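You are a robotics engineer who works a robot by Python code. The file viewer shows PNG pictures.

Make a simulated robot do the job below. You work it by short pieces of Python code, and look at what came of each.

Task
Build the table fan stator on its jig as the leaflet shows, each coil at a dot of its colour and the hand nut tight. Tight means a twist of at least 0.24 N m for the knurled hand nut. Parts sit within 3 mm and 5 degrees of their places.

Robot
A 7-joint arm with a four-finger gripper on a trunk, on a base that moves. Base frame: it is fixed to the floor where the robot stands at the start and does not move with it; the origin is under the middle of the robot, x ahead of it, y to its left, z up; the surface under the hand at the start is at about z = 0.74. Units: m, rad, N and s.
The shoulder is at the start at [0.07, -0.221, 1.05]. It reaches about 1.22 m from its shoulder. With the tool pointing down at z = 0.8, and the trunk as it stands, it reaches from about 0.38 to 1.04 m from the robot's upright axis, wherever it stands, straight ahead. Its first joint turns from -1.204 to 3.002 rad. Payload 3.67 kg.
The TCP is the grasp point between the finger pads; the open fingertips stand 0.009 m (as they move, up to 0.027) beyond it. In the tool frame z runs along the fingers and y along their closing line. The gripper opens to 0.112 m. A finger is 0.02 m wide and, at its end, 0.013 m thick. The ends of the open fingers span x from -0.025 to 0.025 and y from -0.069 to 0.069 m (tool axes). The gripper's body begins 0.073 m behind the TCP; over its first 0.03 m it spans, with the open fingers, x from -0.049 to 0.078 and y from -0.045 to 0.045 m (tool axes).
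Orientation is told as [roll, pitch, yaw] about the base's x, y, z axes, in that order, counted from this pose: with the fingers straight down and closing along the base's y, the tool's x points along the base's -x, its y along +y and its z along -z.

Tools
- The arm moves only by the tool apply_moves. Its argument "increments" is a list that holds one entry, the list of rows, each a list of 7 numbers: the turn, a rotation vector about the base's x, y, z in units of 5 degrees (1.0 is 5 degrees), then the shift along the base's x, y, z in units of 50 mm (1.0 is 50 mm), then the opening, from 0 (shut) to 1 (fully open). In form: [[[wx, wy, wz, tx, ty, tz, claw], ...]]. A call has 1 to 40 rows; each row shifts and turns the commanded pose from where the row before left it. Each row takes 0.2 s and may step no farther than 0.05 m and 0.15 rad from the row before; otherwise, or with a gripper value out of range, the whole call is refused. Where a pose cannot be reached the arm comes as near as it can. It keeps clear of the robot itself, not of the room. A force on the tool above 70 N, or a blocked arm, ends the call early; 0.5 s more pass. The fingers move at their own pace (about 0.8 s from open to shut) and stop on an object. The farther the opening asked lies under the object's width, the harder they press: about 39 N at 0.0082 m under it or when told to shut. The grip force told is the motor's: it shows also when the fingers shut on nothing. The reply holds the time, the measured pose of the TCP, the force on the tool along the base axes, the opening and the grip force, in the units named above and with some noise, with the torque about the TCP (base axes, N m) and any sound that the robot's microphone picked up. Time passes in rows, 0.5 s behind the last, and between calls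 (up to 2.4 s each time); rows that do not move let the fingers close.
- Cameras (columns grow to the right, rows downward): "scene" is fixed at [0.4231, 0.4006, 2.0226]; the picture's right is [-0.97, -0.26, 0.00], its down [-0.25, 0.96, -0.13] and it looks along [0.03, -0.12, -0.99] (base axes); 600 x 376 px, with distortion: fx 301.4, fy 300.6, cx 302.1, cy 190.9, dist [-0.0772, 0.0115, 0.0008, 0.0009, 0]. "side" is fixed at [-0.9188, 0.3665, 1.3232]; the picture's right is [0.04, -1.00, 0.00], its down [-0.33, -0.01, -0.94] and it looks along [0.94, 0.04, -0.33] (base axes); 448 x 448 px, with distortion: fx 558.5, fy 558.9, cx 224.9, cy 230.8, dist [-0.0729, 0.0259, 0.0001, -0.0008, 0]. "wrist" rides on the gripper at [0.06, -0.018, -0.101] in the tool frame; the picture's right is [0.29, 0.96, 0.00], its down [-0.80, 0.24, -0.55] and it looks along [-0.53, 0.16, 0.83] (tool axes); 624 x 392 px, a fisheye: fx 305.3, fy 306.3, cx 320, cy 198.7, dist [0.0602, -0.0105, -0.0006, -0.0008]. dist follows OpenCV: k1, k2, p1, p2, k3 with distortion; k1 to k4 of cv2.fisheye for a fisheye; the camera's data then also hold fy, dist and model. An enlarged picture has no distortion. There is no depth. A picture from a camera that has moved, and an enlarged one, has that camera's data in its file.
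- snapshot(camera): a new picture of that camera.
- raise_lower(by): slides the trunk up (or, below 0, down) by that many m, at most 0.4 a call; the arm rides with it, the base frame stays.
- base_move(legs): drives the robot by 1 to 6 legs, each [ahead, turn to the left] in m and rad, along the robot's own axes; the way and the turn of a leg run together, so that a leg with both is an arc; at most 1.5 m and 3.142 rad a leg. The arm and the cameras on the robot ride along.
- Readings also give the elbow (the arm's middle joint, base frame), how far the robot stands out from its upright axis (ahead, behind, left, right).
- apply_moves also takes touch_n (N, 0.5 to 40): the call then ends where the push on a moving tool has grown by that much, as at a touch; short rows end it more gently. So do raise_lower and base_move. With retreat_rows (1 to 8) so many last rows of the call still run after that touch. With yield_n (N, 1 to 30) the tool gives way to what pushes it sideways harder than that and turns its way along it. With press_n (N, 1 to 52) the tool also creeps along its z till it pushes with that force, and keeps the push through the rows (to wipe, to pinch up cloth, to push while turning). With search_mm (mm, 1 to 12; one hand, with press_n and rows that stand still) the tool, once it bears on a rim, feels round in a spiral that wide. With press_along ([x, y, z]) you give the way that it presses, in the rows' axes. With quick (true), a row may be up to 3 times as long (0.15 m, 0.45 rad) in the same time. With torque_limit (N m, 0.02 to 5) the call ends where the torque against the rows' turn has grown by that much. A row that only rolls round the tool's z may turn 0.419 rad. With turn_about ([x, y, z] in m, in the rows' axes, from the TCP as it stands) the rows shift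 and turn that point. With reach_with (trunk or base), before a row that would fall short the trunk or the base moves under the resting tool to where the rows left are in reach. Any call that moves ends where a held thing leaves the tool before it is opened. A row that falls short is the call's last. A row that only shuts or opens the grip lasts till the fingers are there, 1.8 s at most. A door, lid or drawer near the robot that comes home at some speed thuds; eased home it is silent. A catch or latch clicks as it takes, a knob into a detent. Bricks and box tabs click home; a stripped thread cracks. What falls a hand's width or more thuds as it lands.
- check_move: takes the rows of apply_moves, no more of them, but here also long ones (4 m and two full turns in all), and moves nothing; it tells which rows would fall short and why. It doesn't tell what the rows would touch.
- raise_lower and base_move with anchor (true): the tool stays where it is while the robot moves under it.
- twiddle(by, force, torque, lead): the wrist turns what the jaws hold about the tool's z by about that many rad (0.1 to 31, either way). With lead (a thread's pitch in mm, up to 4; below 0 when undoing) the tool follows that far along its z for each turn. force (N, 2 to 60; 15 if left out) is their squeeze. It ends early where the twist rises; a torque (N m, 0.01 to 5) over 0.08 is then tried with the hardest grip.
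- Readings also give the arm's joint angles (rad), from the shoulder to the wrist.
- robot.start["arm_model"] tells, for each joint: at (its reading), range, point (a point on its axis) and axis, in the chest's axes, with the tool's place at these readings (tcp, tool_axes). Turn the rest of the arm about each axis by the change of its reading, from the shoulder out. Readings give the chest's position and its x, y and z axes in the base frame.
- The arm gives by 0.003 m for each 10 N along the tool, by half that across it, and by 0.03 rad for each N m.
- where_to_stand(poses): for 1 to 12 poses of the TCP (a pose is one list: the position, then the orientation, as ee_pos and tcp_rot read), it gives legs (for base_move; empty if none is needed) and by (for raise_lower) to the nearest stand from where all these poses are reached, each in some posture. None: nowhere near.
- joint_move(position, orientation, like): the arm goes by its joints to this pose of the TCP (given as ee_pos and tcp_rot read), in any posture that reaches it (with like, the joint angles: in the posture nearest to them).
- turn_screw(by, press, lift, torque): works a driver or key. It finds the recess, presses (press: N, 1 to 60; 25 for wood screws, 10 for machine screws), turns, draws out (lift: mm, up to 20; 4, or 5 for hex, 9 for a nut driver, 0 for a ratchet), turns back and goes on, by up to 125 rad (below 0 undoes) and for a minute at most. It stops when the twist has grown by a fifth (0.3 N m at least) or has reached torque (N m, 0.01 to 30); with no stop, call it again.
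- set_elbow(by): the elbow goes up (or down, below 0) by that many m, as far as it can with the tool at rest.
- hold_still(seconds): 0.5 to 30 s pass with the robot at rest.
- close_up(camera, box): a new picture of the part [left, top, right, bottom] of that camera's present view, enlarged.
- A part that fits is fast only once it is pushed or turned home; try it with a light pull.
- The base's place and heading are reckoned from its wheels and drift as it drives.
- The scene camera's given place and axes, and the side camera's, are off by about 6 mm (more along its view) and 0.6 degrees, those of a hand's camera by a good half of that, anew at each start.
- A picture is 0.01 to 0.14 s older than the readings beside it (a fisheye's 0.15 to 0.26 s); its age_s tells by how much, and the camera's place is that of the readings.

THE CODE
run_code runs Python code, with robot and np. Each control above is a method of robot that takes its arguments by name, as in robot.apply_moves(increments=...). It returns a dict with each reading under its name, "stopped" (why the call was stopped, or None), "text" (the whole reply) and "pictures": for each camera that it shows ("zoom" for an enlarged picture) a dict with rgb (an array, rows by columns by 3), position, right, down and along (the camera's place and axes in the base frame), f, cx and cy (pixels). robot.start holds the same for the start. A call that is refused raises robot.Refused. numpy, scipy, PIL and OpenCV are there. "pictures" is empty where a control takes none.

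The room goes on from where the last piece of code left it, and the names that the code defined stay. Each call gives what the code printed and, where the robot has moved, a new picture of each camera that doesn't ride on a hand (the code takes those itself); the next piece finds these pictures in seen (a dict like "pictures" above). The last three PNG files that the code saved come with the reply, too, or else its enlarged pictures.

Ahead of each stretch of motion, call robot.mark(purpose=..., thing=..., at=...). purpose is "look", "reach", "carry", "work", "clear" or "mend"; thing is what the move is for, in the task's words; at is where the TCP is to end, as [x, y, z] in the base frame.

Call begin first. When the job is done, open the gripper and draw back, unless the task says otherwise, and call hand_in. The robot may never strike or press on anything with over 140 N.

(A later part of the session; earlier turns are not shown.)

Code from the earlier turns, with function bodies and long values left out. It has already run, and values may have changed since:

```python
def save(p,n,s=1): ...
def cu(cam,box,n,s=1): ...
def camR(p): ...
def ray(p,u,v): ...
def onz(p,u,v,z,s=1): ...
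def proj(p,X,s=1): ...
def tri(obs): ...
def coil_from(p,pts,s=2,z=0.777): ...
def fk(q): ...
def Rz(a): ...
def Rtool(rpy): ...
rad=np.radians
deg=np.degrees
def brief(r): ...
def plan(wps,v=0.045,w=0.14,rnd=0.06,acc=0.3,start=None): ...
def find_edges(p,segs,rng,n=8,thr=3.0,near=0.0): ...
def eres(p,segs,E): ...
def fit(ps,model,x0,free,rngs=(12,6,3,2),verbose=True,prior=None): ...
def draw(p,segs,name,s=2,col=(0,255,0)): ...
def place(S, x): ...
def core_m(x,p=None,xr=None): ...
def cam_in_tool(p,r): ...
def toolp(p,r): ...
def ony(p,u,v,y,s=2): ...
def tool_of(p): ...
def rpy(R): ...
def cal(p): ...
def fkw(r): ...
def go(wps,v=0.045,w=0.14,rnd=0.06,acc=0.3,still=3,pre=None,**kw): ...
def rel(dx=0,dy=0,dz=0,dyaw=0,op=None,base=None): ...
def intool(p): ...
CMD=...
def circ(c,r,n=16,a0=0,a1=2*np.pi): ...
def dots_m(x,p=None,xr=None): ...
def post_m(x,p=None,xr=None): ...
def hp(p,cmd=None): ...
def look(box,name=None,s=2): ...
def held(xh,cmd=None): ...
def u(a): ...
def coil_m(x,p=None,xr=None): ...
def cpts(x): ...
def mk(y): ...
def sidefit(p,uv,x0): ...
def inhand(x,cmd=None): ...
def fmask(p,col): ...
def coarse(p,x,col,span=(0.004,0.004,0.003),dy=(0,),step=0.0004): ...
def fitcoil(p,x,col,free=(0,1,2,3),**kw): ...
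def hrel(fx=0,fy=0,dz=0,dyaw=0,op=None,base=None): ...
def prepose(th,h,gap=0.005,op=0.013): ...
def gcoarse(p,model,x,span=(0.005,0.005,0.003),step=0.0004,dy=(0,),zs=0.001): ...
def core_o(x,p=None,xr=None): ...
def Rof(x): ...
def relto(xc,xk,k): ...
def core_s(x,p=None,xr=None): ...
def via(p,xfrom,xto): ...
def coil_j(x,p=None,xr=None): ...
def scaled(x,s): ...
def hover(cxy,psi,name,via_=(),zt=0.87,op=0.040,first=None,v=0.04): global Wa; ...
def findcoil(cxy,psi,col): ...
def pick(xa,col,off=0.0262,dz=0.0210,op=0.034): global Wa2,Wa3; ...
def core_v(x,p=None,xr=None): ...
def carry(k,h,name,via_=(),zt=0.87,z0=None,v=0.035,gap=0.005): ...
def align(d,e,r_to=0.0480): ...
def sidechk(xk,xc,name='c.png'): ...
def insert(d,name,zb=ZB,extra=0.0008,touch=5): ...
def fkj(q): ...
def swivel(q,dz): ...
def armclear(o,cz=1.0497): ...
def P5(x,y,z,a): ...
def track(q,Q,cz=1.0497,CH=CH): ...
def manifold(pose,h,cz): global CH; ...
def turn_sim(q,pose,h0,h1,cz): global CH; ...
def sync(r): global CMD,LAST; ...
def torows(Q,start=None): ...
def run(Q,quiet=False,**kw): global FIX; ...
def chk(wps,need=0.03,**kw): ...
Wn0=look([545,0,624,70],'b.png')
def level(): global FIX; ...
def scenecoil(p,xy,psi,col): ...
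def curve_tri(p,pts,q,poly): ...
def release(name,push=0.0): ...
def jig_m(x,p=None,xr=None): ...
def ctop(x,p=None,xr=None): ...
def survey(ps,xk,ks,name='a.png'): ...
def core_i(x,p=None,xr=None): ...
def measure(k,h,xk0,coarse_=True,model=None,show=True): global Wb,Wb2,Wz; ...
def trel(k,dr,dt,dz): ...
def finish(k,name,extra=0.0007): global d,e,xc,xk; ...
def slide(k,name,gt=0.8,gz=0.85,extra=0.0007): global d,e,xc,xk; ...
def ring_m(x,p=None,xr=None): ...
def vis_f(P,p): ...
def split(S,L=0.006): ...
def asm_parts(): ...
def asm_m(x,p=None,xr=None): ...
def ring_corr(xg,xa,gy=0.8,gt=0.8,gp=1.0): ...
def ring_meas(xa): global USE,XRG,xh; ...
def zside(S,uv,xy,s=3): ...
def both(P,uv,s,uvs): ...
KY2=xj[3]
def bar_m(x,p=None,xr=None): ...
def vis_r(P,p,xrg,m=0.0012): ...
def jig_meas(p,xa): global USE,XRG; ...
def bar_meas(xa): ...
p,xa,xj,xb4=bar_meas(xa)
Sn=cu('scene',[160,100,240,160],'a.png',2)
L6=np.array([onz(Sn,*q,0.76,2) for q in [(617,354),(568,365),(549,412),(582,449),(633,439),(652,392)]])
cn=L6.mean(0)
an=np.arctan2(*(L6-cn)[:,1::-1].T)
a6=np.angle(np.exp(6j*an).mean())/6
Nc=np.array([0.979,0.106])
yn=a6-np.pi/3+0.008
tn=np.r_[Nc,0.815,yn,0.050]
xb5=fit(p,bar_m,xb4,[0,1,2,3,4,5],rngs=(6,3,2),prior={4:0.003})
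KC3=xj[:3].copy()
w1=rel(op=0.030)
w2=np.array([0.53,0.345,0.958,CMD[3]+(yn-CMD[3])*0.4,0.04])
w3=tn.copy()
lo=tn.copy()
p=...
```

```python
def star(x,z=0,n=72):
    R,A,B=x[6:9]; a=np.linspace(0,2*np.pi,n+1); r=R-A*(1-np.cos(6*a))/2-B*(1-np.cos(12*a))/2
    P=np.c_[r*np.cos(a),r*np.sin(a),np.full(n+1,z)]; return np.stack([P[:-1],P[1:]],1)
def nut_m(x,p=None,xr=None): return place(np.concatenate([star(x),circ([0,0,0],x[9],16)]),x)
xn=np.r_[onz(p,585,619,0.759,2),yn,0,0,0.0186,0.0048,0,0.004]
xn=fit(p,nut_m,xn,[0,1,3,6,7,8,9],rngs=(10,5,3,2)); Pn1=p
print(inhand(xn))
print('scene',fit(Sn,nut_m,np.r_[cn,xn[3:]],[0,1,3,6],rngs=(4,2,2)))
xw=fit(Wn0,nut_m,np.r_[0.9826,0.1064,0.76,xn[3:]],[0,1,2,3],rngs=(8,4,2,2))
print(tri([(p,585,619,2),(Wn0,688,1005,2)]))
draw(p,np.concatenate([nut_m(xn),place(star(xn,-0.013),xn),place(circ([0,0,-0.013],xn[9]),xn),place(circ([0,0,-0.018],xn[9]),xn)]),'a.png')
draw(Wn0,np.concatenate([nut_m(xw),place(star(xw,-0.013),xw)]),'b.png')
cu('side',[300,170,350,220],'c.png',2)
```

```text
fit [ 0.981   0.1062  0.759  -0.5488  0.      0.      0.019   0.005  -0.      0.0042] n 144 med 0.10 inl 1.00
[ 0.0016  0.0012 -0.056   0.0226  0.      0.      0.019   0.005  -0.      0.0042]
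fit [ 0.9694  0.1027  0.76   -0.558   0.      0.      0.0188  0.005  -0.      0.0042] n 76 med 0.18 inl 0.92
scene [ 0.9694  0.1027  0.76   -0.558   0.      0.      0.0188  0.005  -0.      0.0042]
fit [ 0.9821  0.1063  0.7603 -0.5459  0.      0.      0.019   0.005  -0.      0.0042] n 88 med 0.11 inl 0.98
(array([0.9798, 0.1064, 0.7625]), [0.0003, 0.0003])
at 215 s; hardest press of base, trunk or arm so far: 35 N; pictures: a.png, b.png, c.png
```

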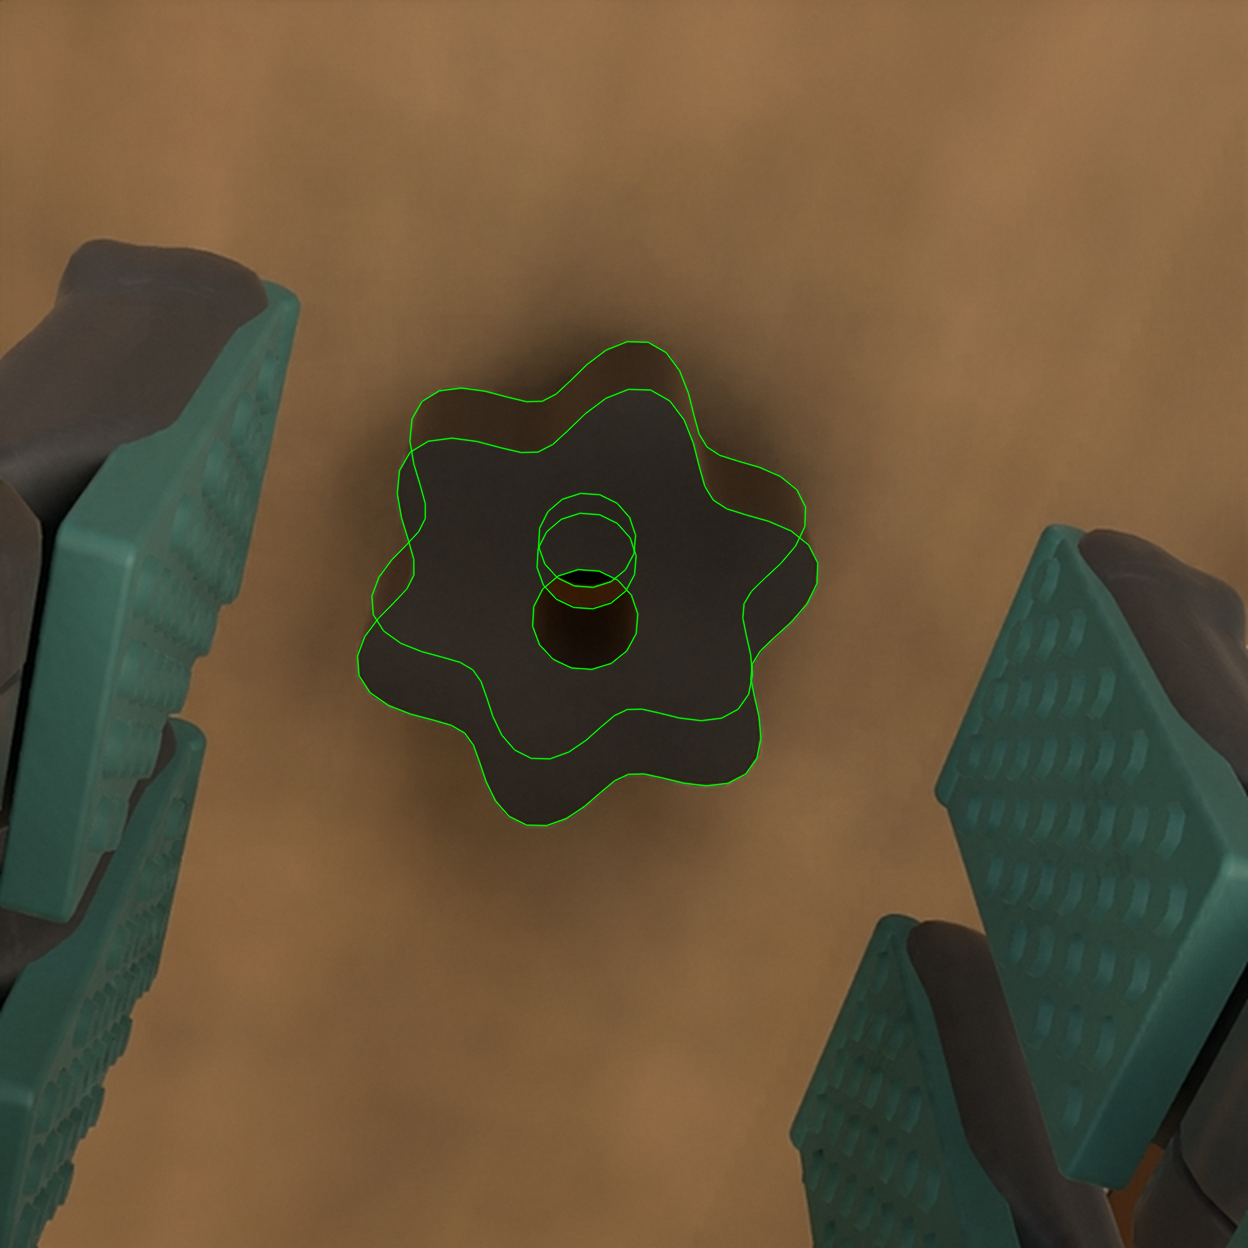

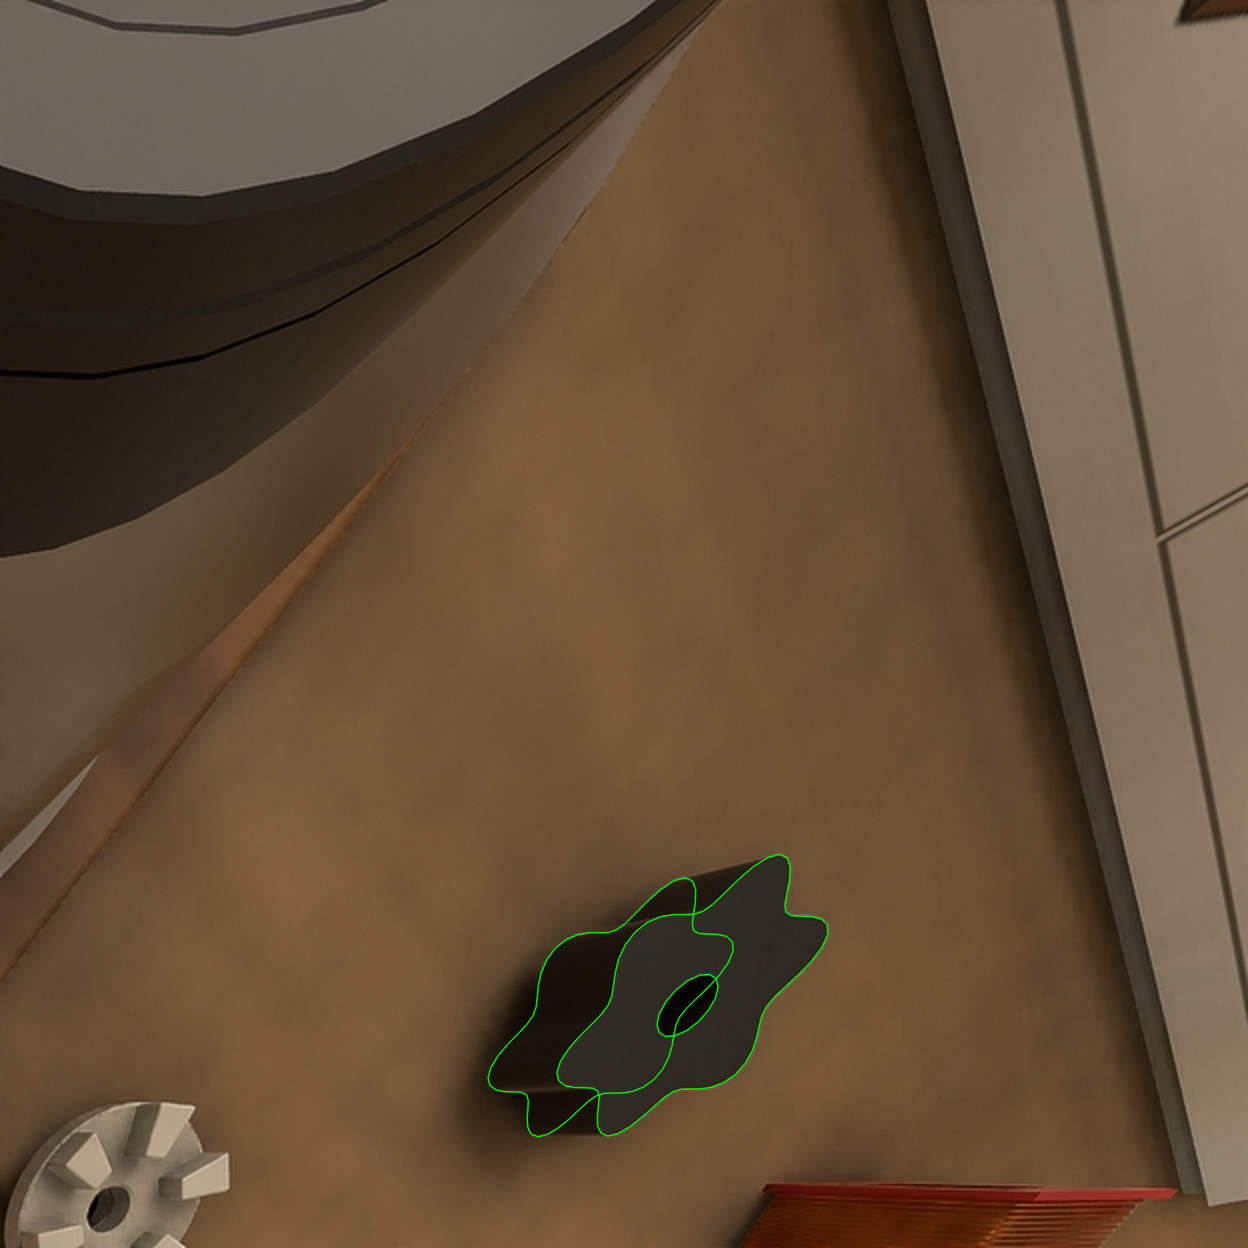

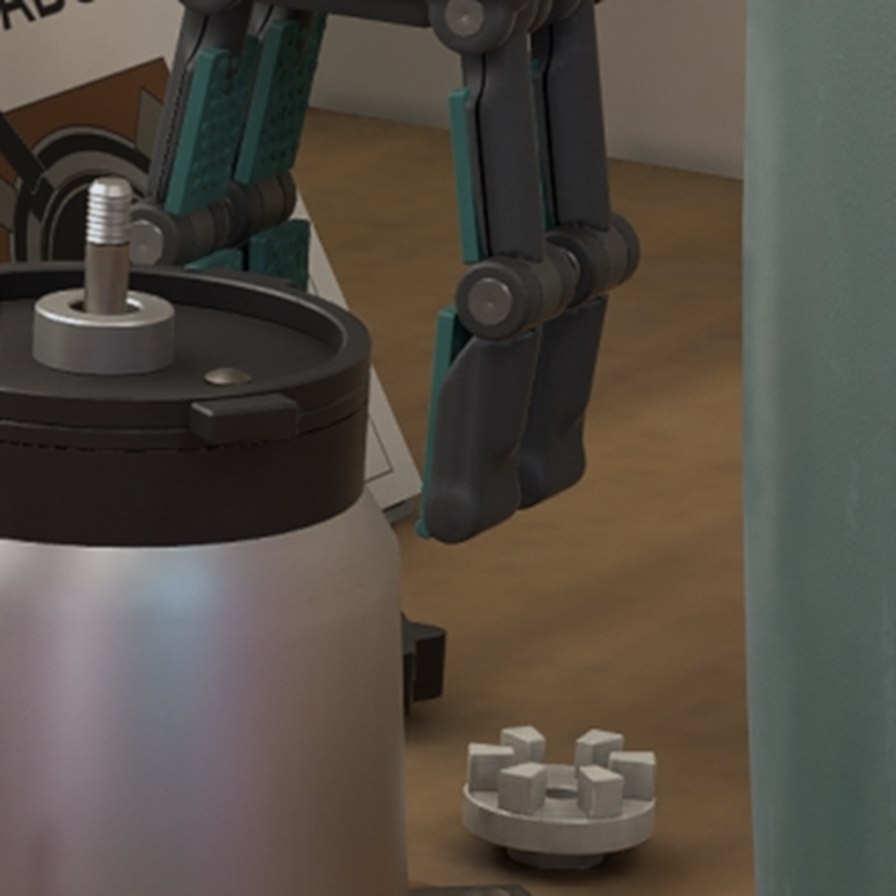

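```python
gn=np.r_[xn[:2],0.7745,xn[3],0.044]
level()
r=go([gn],v=0.018,still=2)
p=look([240,90,400,250])
xn2=gcoarse(p,nut_m,xn,span=(0.003,0.003,0.002),dy=(-0.02,0,0.02))
xn2=fit(p,nut_m,xn2,[0,1,2,3],rngs=(5,3,2)); print(inhand(xn2))
draw(p,nut_m(xn2),'a.png',1);
```

```text
{'t': 216.5, 'stopped': None, 'ee_pos': [0.9814, 0.1056, 0.7751], 'tcp_rot': [-0.003, 0.001, -0.545], 'wrist_force': [-0.8, 0.0, 0.4], 'ft_torque': [-0.01, 0.03, 0.0], 'grip_width': 0.0452, 'grasp_force': 0.1, 'joint angles': [1.737, 1.063, 0.792, 1.326, 1.836, 0.986, -1.632], 'elbow': [0.7196, -0.2049, 1.2552]}
  extra: {'mean force': [-0.08, 0.53, 0.01], "joints allow a turn about the tool's z of": [5.061, -1.396], 'hardest press of base, trunk or arm so far': '35 N', 'stops so far': 1}
gcoarse 0.67 fit [ 0.9829  0.106   0.7574 -0.5509  0.      0.      0.019   0.005  -0.      0.0042] n 175 med 0.14 inl 0.98
[ 0.0017  0.0009 -0.0171 -0.0021  0.      0.      0.019   0.005  -0.      0.0042]
at 217 s; hardest press of base, trunk or arm so far: 35 N; pictures: scene, side, a.png
```

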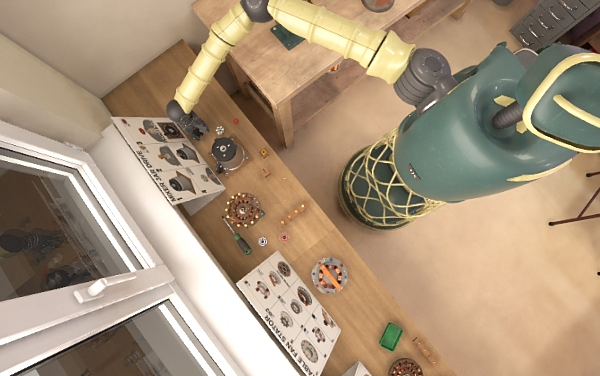

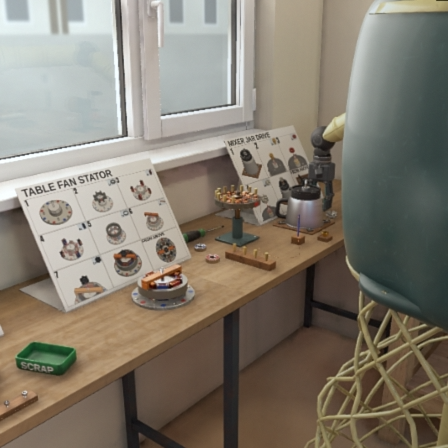

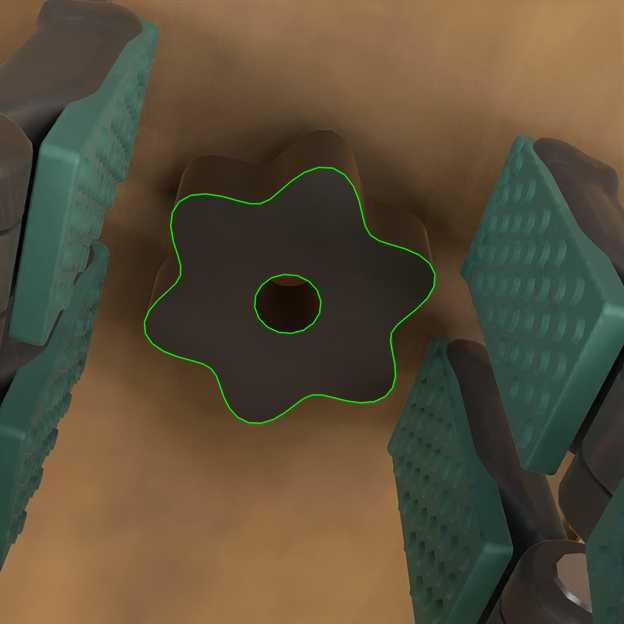

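```python
def nut_meas(x,box=[240,90,400,250],name='a.png',free=[0,1,2,3],dy=(-0.02,0,0.02),span=(0.003,0.003,0.002)):
    p=look(box)
    x=gcoarse(p,nut_m,x,span=span,dy=dy)
    x=fit(p,nut_m,x,free,rngs=(5,3,2)); print('in hand',inhand(x)[:6])
    if name: draw(p,nut_m(x),name,1)
    return x
r=go([hrel(0.0013,0.0006,-0.0015)],v=0.002,acc=0.6,still=1)
xn2=nut_meas(xn2)
if abs(inhand(xn2)[0])<0.0006:
    r=run(np.array([rel(op=0.0),rel(op=0.0)]))
    xn3=nut_meas(xn2,free=[0,1,2,3,4,5])
```

```text
{'t': 217.4, 'stopped': None, 'ee_pos': [0.9824, 0.1066, 0.775], 'tcp_rot': [-0.001, 0.001, -0.545], 'wrist_force': [0.3, 0.0, 0.8], 'ft_torque': [-0.01, -0.03, 0.0], 'grip_width': 0.0452, 'grasp_force': 0.0, 'joint angles': [1.733, 1.061, 0.794, 1.321, 1.84, 0.984, -1.635], 'elbow': [0.7206, -0.2048, 1.2559]}
  extra: {"joints allow a turn about the tool's z of": [5.061, -1.396], 'hardest press of base, trunk or arm so far': '35 N', 'stops so far': 1}
gcoarse 0.66 fit [ 0.9831  0.1066  0.7574 -0.5508  0.      0.      0.019   0.005  -0.      0.0042] n 178 med 0.16 inl 0.97
in hand [ 0.0002  0.0008 -0.0156 -0.002   0.      0.    ]
{'t': 218.3, 'stopped': None, 'ee_pos': [0.9822, 0.1069, 0.775], 'tcp_rot': [-0.003, 0.001, -0.545], 'wrist_force': [-0.8, -0.3, -0.8], 'ft_torque': [0.0, 0.03, 0.0], 'grip_width': 0.0336, 'grasp_force': 38.5, 'joint angles': [1.733, 1.061, 0.794, 1.321, 1.841, 0.986, -1.637], 'elbow': [0.7207, -0.2067, 1.2531]}
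  extra: {'mean force': [0.17, 0.03, -0.38], "joints allow a turn about the tool's z of": [5.061, -1.396], 'hardest press of base, trunk or arm so far': '35 N', 'stops so far': 1}
gcoarse 0.64 fit [ 0.9833  0.1056  0.7575 -0.5599 -0.0159  0.0152  0.019   0.005  -0.      0.0042] n 175 med 0.15 inl 0.98
in hand [ 0.0009  0.0002 -0.0155 -0.0111 -0.0215  0.0047]
at 218 s; hardest press of base, trunk or arm so far: 35 N; pictures: scene, side, a.png
```

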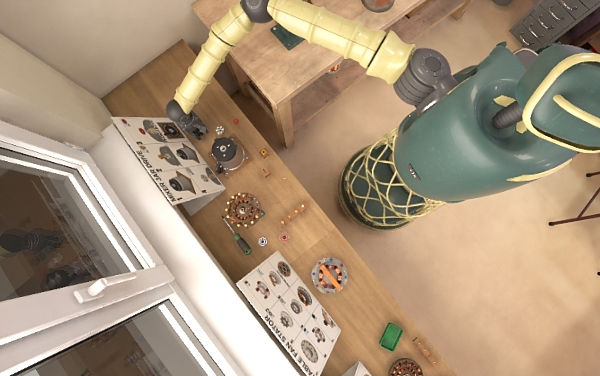

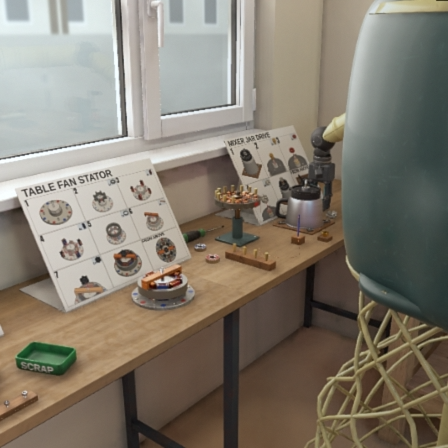

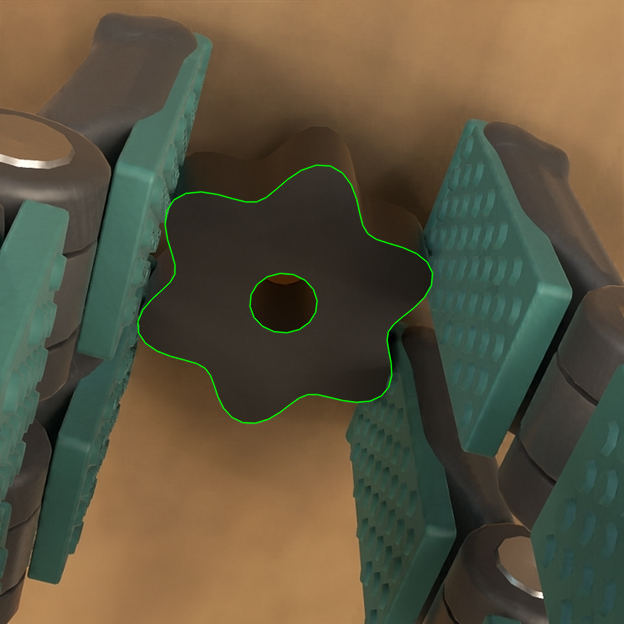

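```python
nh=inhand(xn3); nh[4:6]=0
ST=np.array([0.2688,0.5579,0.8124]); ys=rad(100)
ts=np.r_[ST[:2]-(Rz(ys)@nh[:3])[:2],0.851,ys,0.0]
robot.mark(purpose='carry',thing='hand nut',at=[float(ts[0]),float(ts[1]),0.845])
w1=rel(dyaw=0.15); w1[2]=0.965
w2=np.array([0.55,0.335,0.965,rad(50),0.0]); w3=ts.copy(); w3[2]=0.885
wps=[rel(dz=0.03),w1,w2,w3,ts]; rn=[0.01,0.07,0.08,0.025]
if chk(wps,rnd=rn):
    r=go(wps,rnd=rn,acc=0.2,still=3)
    p=look([150,0,490,280],'a.png')
    cu('side',[126,228,200,302],'b.png',2)
```

```text
27 rows: every row is in reach | winder clearance 0.065 elbow end [0.5774 0.2614 1.2947] min z 1.26 max nd 0.55 lim [0.9  0.5  1.45 0.41 1.02 0.73 0.58]
{'t': 225.3, 'stopped': None, 'ee_pos': [0.2689, 0.5589, 0.8515], 'tcp_rot': [-0.003, 0.0, 1.747], 'wrist_force': [-0.1, -1.0, -0.5], 'ft_torque': [-0.03, 0.02, 0.0], 'grip_width': 0.0336, 'grasp_force': 38.4, 'joint angles': [1.709, 0.098, 1.1, 1.792, 1.609, 1.1, -2.423], 'elbow': [0.5768, 0.2603, 1.293]}
  extra: {'mean force': [-0.2, -0.08, -0.17], "joints allow a turn about the tool's z of": [5.411, -0.524], 'hardest press of base, trunk or arm so far': '35 N', 'stops so far': 1}
at 225 s; hardest press of base, trunk or arm so far: 35 N; pictures: scene, side, a.png, b.png
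```

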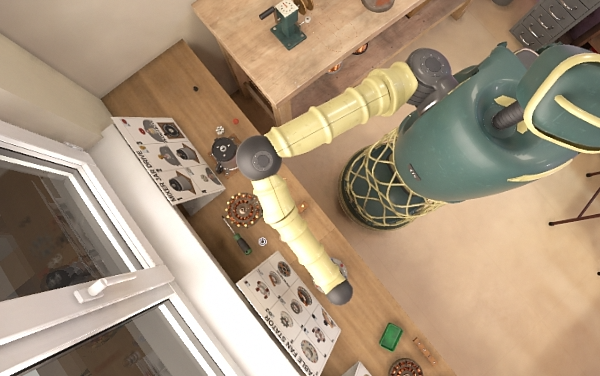

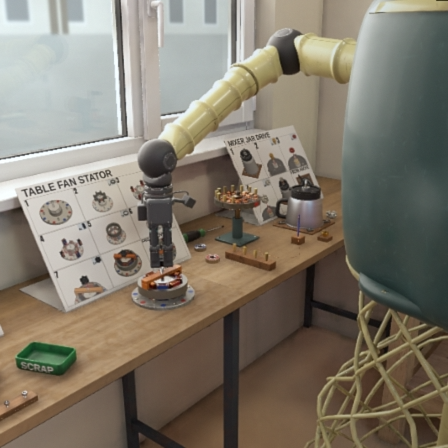

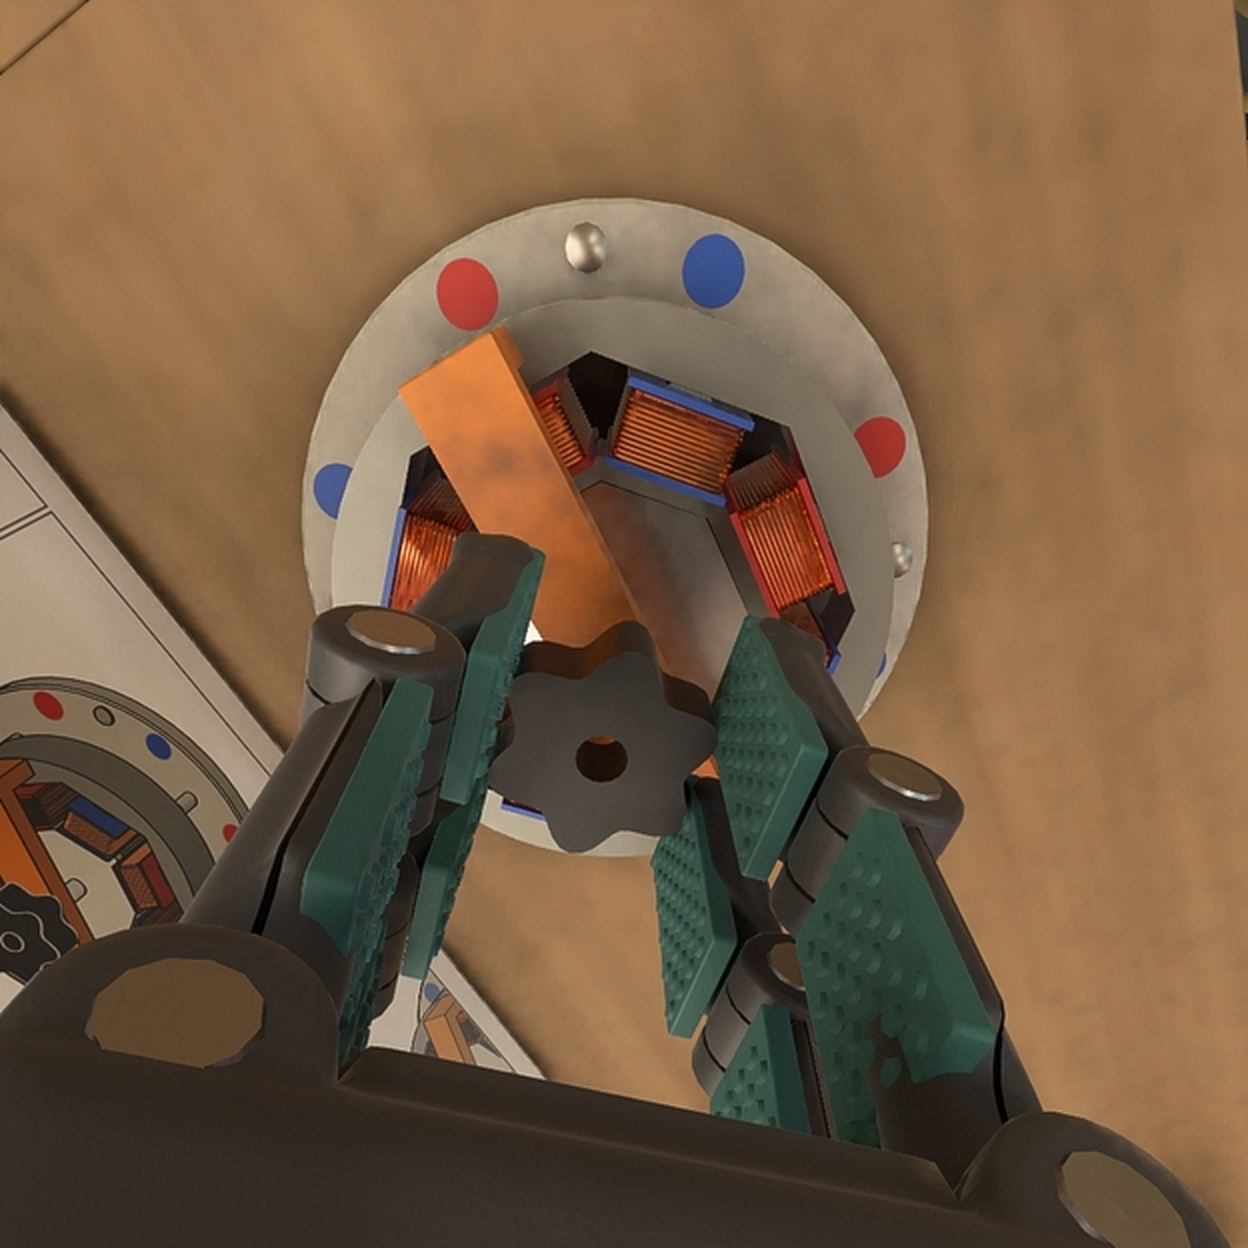

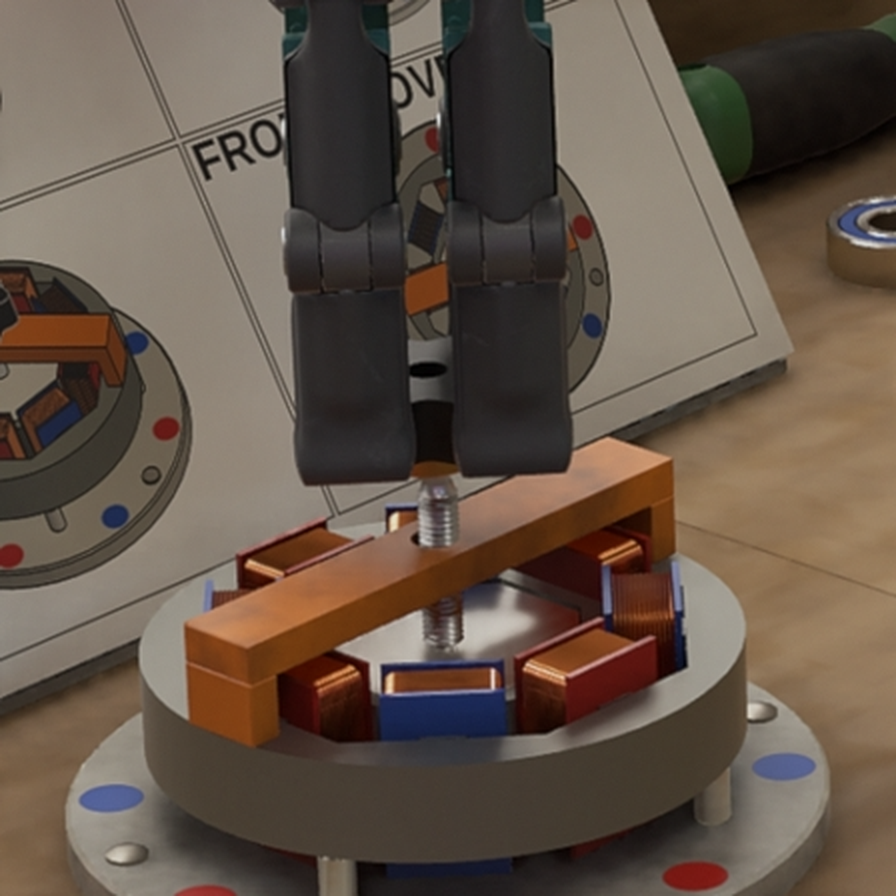

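```python
pref=intool(p)
FPOLY=np.array([[448,525],[550,540],[535,635],[645,610],[705,690],[745,608],[820,625],[870,740],[975,790],[1248,1248],[0,1248],[0,1000],[295,730],[300,610],[405,598]],np.float32)
XB=np.r_[KC3[:2],KC3[2]+0.0185,KY2-np.pi/4,0,0]
_visr0=vis_r
def vis_r(P,p,xrg,m=0.0012):
    ok=_visr0(P,p,xrg,m); R_=Rz(KY2-np.pi/4); Pl=(P-xrg[:3])@R_; C=(p['position']-xrg[:3])@R_
    for z in (0.0195,0.011,0.005):
        t=(z-Pl[:,2])/(C[2]-Pl[:,2]); X=Pl+(C-Pl)*t[:,None]; ok&=~((abs(X[:,0])<0.06)&(abs(X[:,1])<0.011))
    return ok
xa,xj,S=jig_meas(p,np.r_[0.2688,0.5579,0.7795,0.154,0,0])
draw(p,S,'a.png',1)
pn=look([262,120,372,230])
def nut3(x,p=None,xr=None):
    B=star(x,-0.013); idx=list(range(0,14))+list(range(57,72))
    return place(np.concatenate([star(x),circ([0,0,0],x[9],16),B[idx],circ([0,0,-0.013],x[9],4,-0.3,0.8)]),x)
xn4=fit(pn,nut3,held(nh),[0,1,2,3,4,5],rngs=(6,3,2)); print(inhand(xn4))
draw(pn,nut3(xn4),'b.png')
print('stud top - nut bottom',(xj[:3]+[0,0,0.0325]-place([[0,0,-0.018]],xn4)[0])*1000)
```

```text
gcoarse 0.76 fit [0.2691 0.5554 0.7789 0.1538 0.     0.    ] n 252 med 0.44 inl 0.85
fit [0.269  0.5556 0.7796 0.156  0.     0.    ] n 36 med 0.03 inl 1.00
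fit [ 0.2689  0.5578  0.8356  1.7349 -0.0044 -0.0265  0.019   0.005  -0.      0.0042] n 304 med 0.30 inl 0.94
[ 0.0008  0.0001 -0.0154 -0.0105 -0.0253  0.0089  0.019   0.005  -0.      0.0042]
stud top - nut bottom [-0.4113 -2.1042 -5.5027]
at 225 s; hardest press of base, trunk or arm so far: 35 N; pictures: a.png, b.png
```

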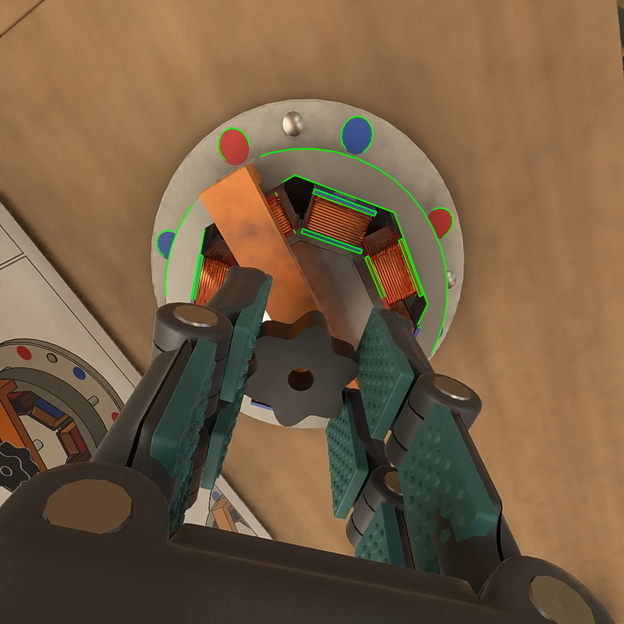

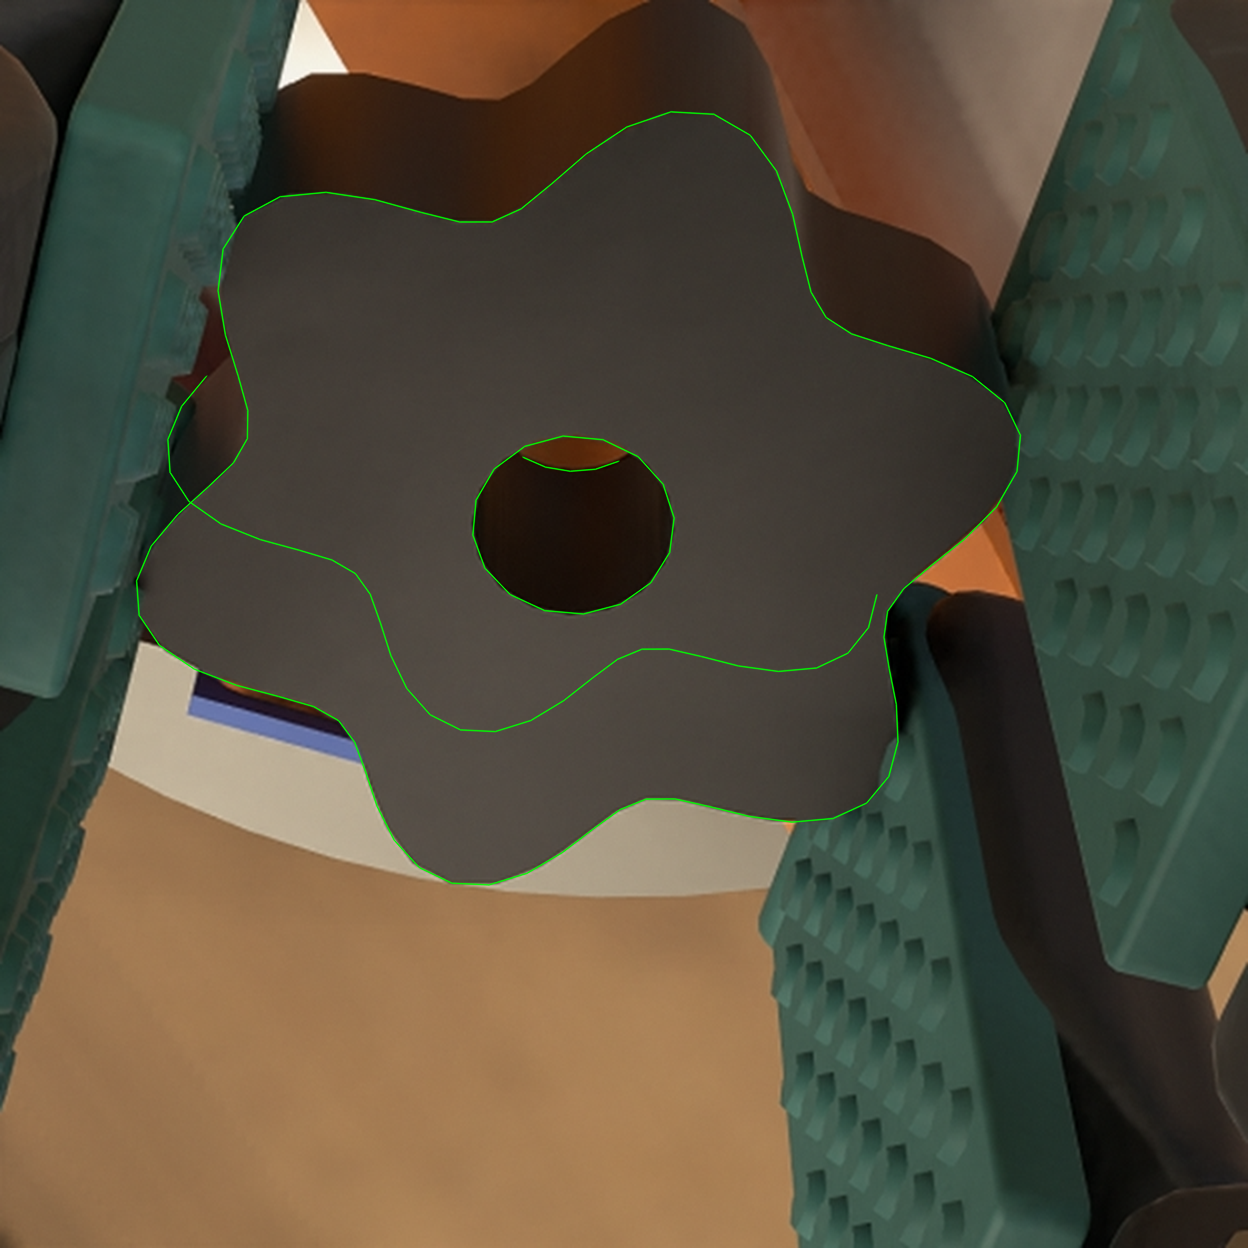

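```python
def nut3(x,p=None,xr=None):
    xr=x if xr is None else xr
    B=star(x,-0.013); d=p['position'][:2]-xr[:2]; a0=np.arctan2(d[1],d[0])-xr[3]
    am=(np.arange(72)+.5)*2*np.pi/72; idx=np.cos(am-a0)>0.55
    return place(np.concatenate([star(x),circ([0,0,0],x[9],16),B[idx],circ([0,0,-0.013],x[9],4,a0+np.pi-0.5,a0+np.pi+0.5)]),x)
pn=look([258,108,378,228])
xn4=fit(pn,nut3,xn4,[0,1,2,3,4,5],rngs=(8,4,2,2)); print(inhand(xn4))
draw(pn,nut3(xn4,pn),'b.png')
print('stud top - nut bottom',(xj[:3]+[0,0,0.0325]-place([[0,0,-0.018]],xn4)[0])*1000)
print('on table',fit(Pn1,nut3,xn,[0,1,2,3,4,5],rngs=(4,2,2)))
cu('side',[148,250,178,280],'a.png',2)
```

```text
fit [ 0.2689  0.5578  0.8354  1.735  -0.0016 -0.0243  0.019   0.005  -0.      0.0042] n 337 med 0.25 inl 0.93
[ 0.0009  0.0001 -0.0156 -0.0103 -0.0237  0.0058  0.019   0.005  -0.      0.0042]
stud top - nut bottom [-0.3384 -2.2475 -5.2877]
fit [ 0.981   0.1062  0.759  -0.5487  0.0013  0.0012  0.019   0.005  -0.      0.0042] n 181 med 0.11 inl 0.99
on table [ 0.981   0.1062  0.759  -0.5487  0.0013  0.0012  0.019   0.005  -0.      0.0042]
at 225 s; hardest press of base, trunk or arm so far: 35 N; pictures: b.png, a.png
```

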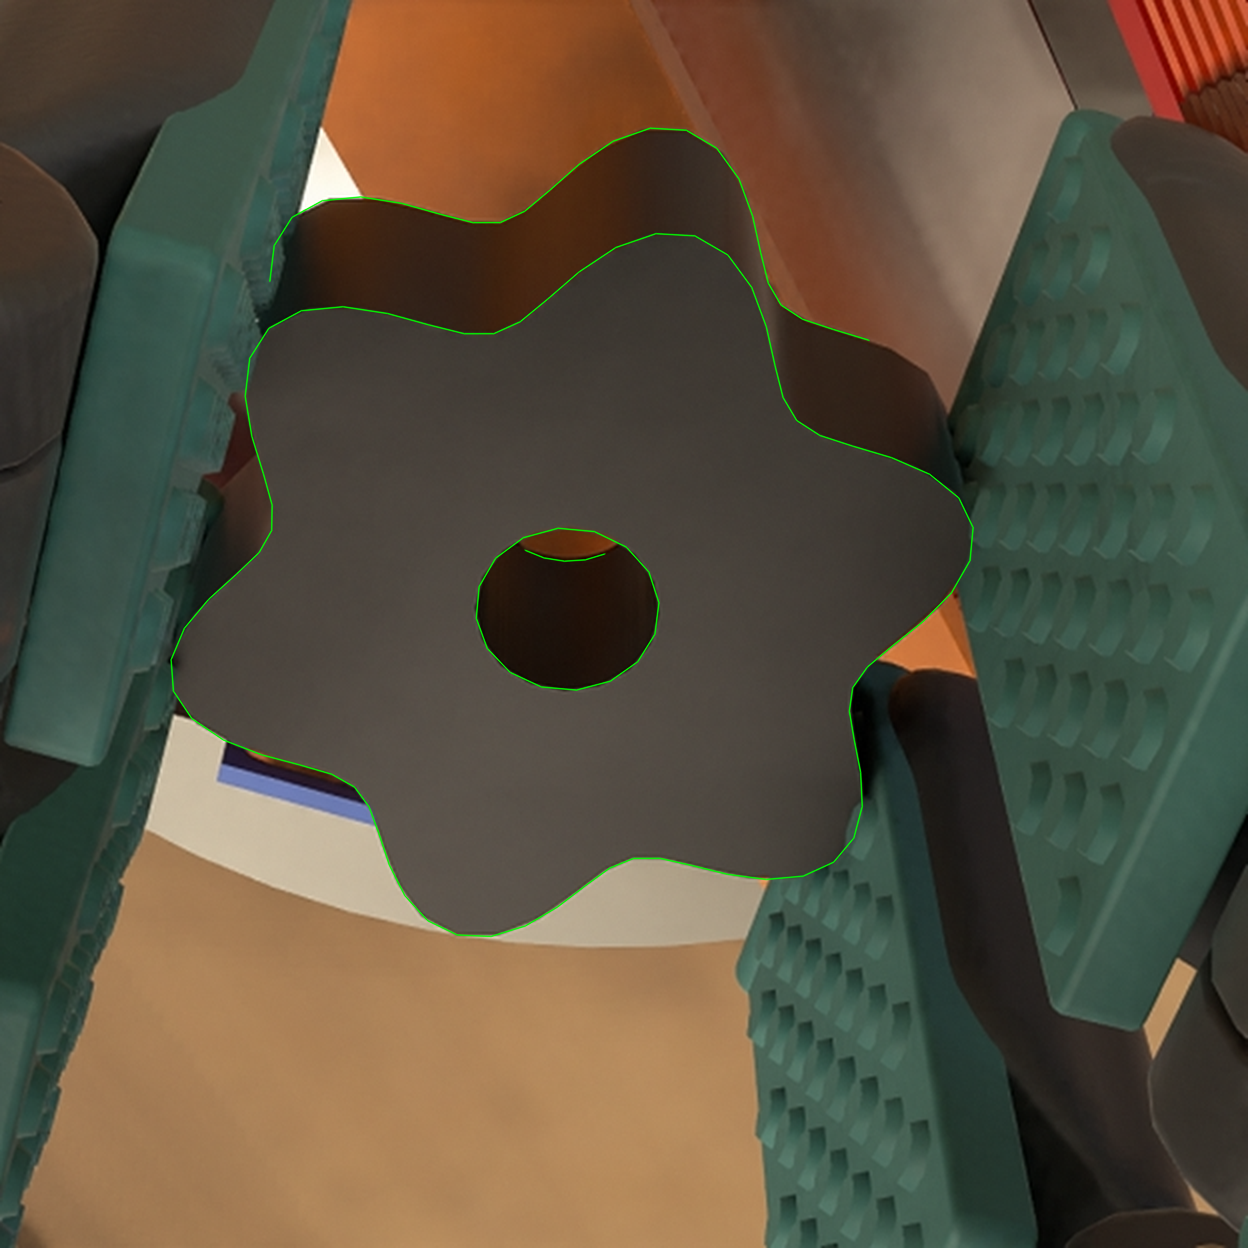

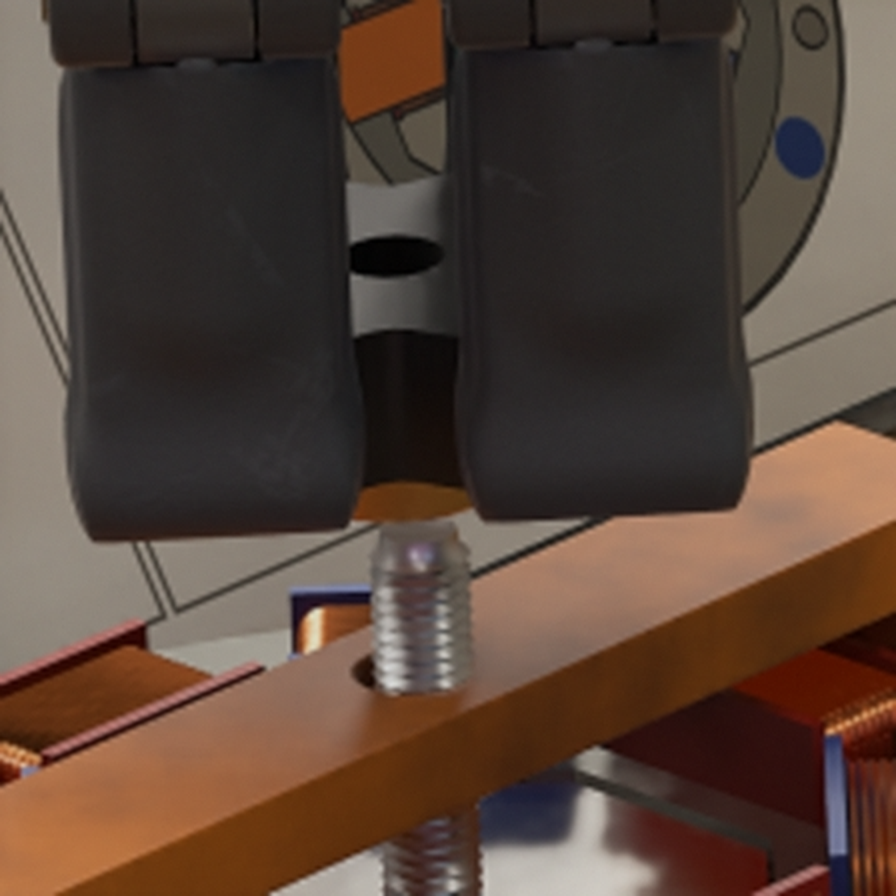

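```python
nh=inhand(xn4)
def nut_jig(xa,sidepic=True):
    p=look([150,0,490,280]); xa,xj,S=jig_meas(p,xa)
    pn=look([258,108,378,228]); x=fit(pn,nut3,held(nh),[0,1,2,3,4,5],rngs=(12,6,3,2)); print('in hand',inhand(x)[:6])
    draw(pn,nut3(x,pn),'b.png',1)
    print('stud top - nut bottom',(xj[:3]+[0,0,0.0325]-place([[0,0,-0.018]],x)[0])*1000)
    if sidepic: cu('side',[148,250,178,280],'a.png',2)
    return xa,xj,x
r=go([rel(-0.0003,-0.0005,-0.0043)],v=0.003,acc=0.5,still=2)
xa,xj,xn5=nut_jig(xa)
```

```text
{'t': 226.4, 'stopped': None, 'ee_pos': [0.2693, 0.5566, 0.8479], 'tcp_rot': [-0.003, 0.001, 1.747], 'wrist_force': [-0.8, 1.0, -0.3], 'ft_torque': [-0.04, 0.01, 0.01], 'grip_width': 0.0336, 'grasp_force': 38.7, 'joint angles': [1.705, 0.098, 1.096, 1.794, 1.606, 1.096, -2.421], 'elbow': [0.577, 0.2614, 1.2889]}
  extra: {'mean force': [-0.38, 0.43, -0.5], "joints allow a turn about the tool's z of": [5.411, -0.524], 'hardest press of base, trunk or arm so far': '35 N', 'stops so far': 1}
gcoarse 0.75 fit [0.2685 0.557  0.7794 0.1565 0.     0.    ] n 239 med 0.31 inl 0.79
fit [0.2685 0.5571 0.7797 0.1561 0.     0.    ] n 44 med 0.04 inl 1.00
fit [ 0.2686  0.5574  0.8311  1.7347  0.0005 -0.0248  0.019   0.005  -0.      0.0042] n 337 med 0.27 inl 0.93
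in hand [ 0.0009  0.0001 -0.0156 -0.0106 -0.0245  0.0038]
stud top - nut bottom [-0.5152 -0.2579 -0.9929]
at 226 s; hardest press of base, trunk or arm so far: 35 N; pictures: scene, side, b.png, a.png
```

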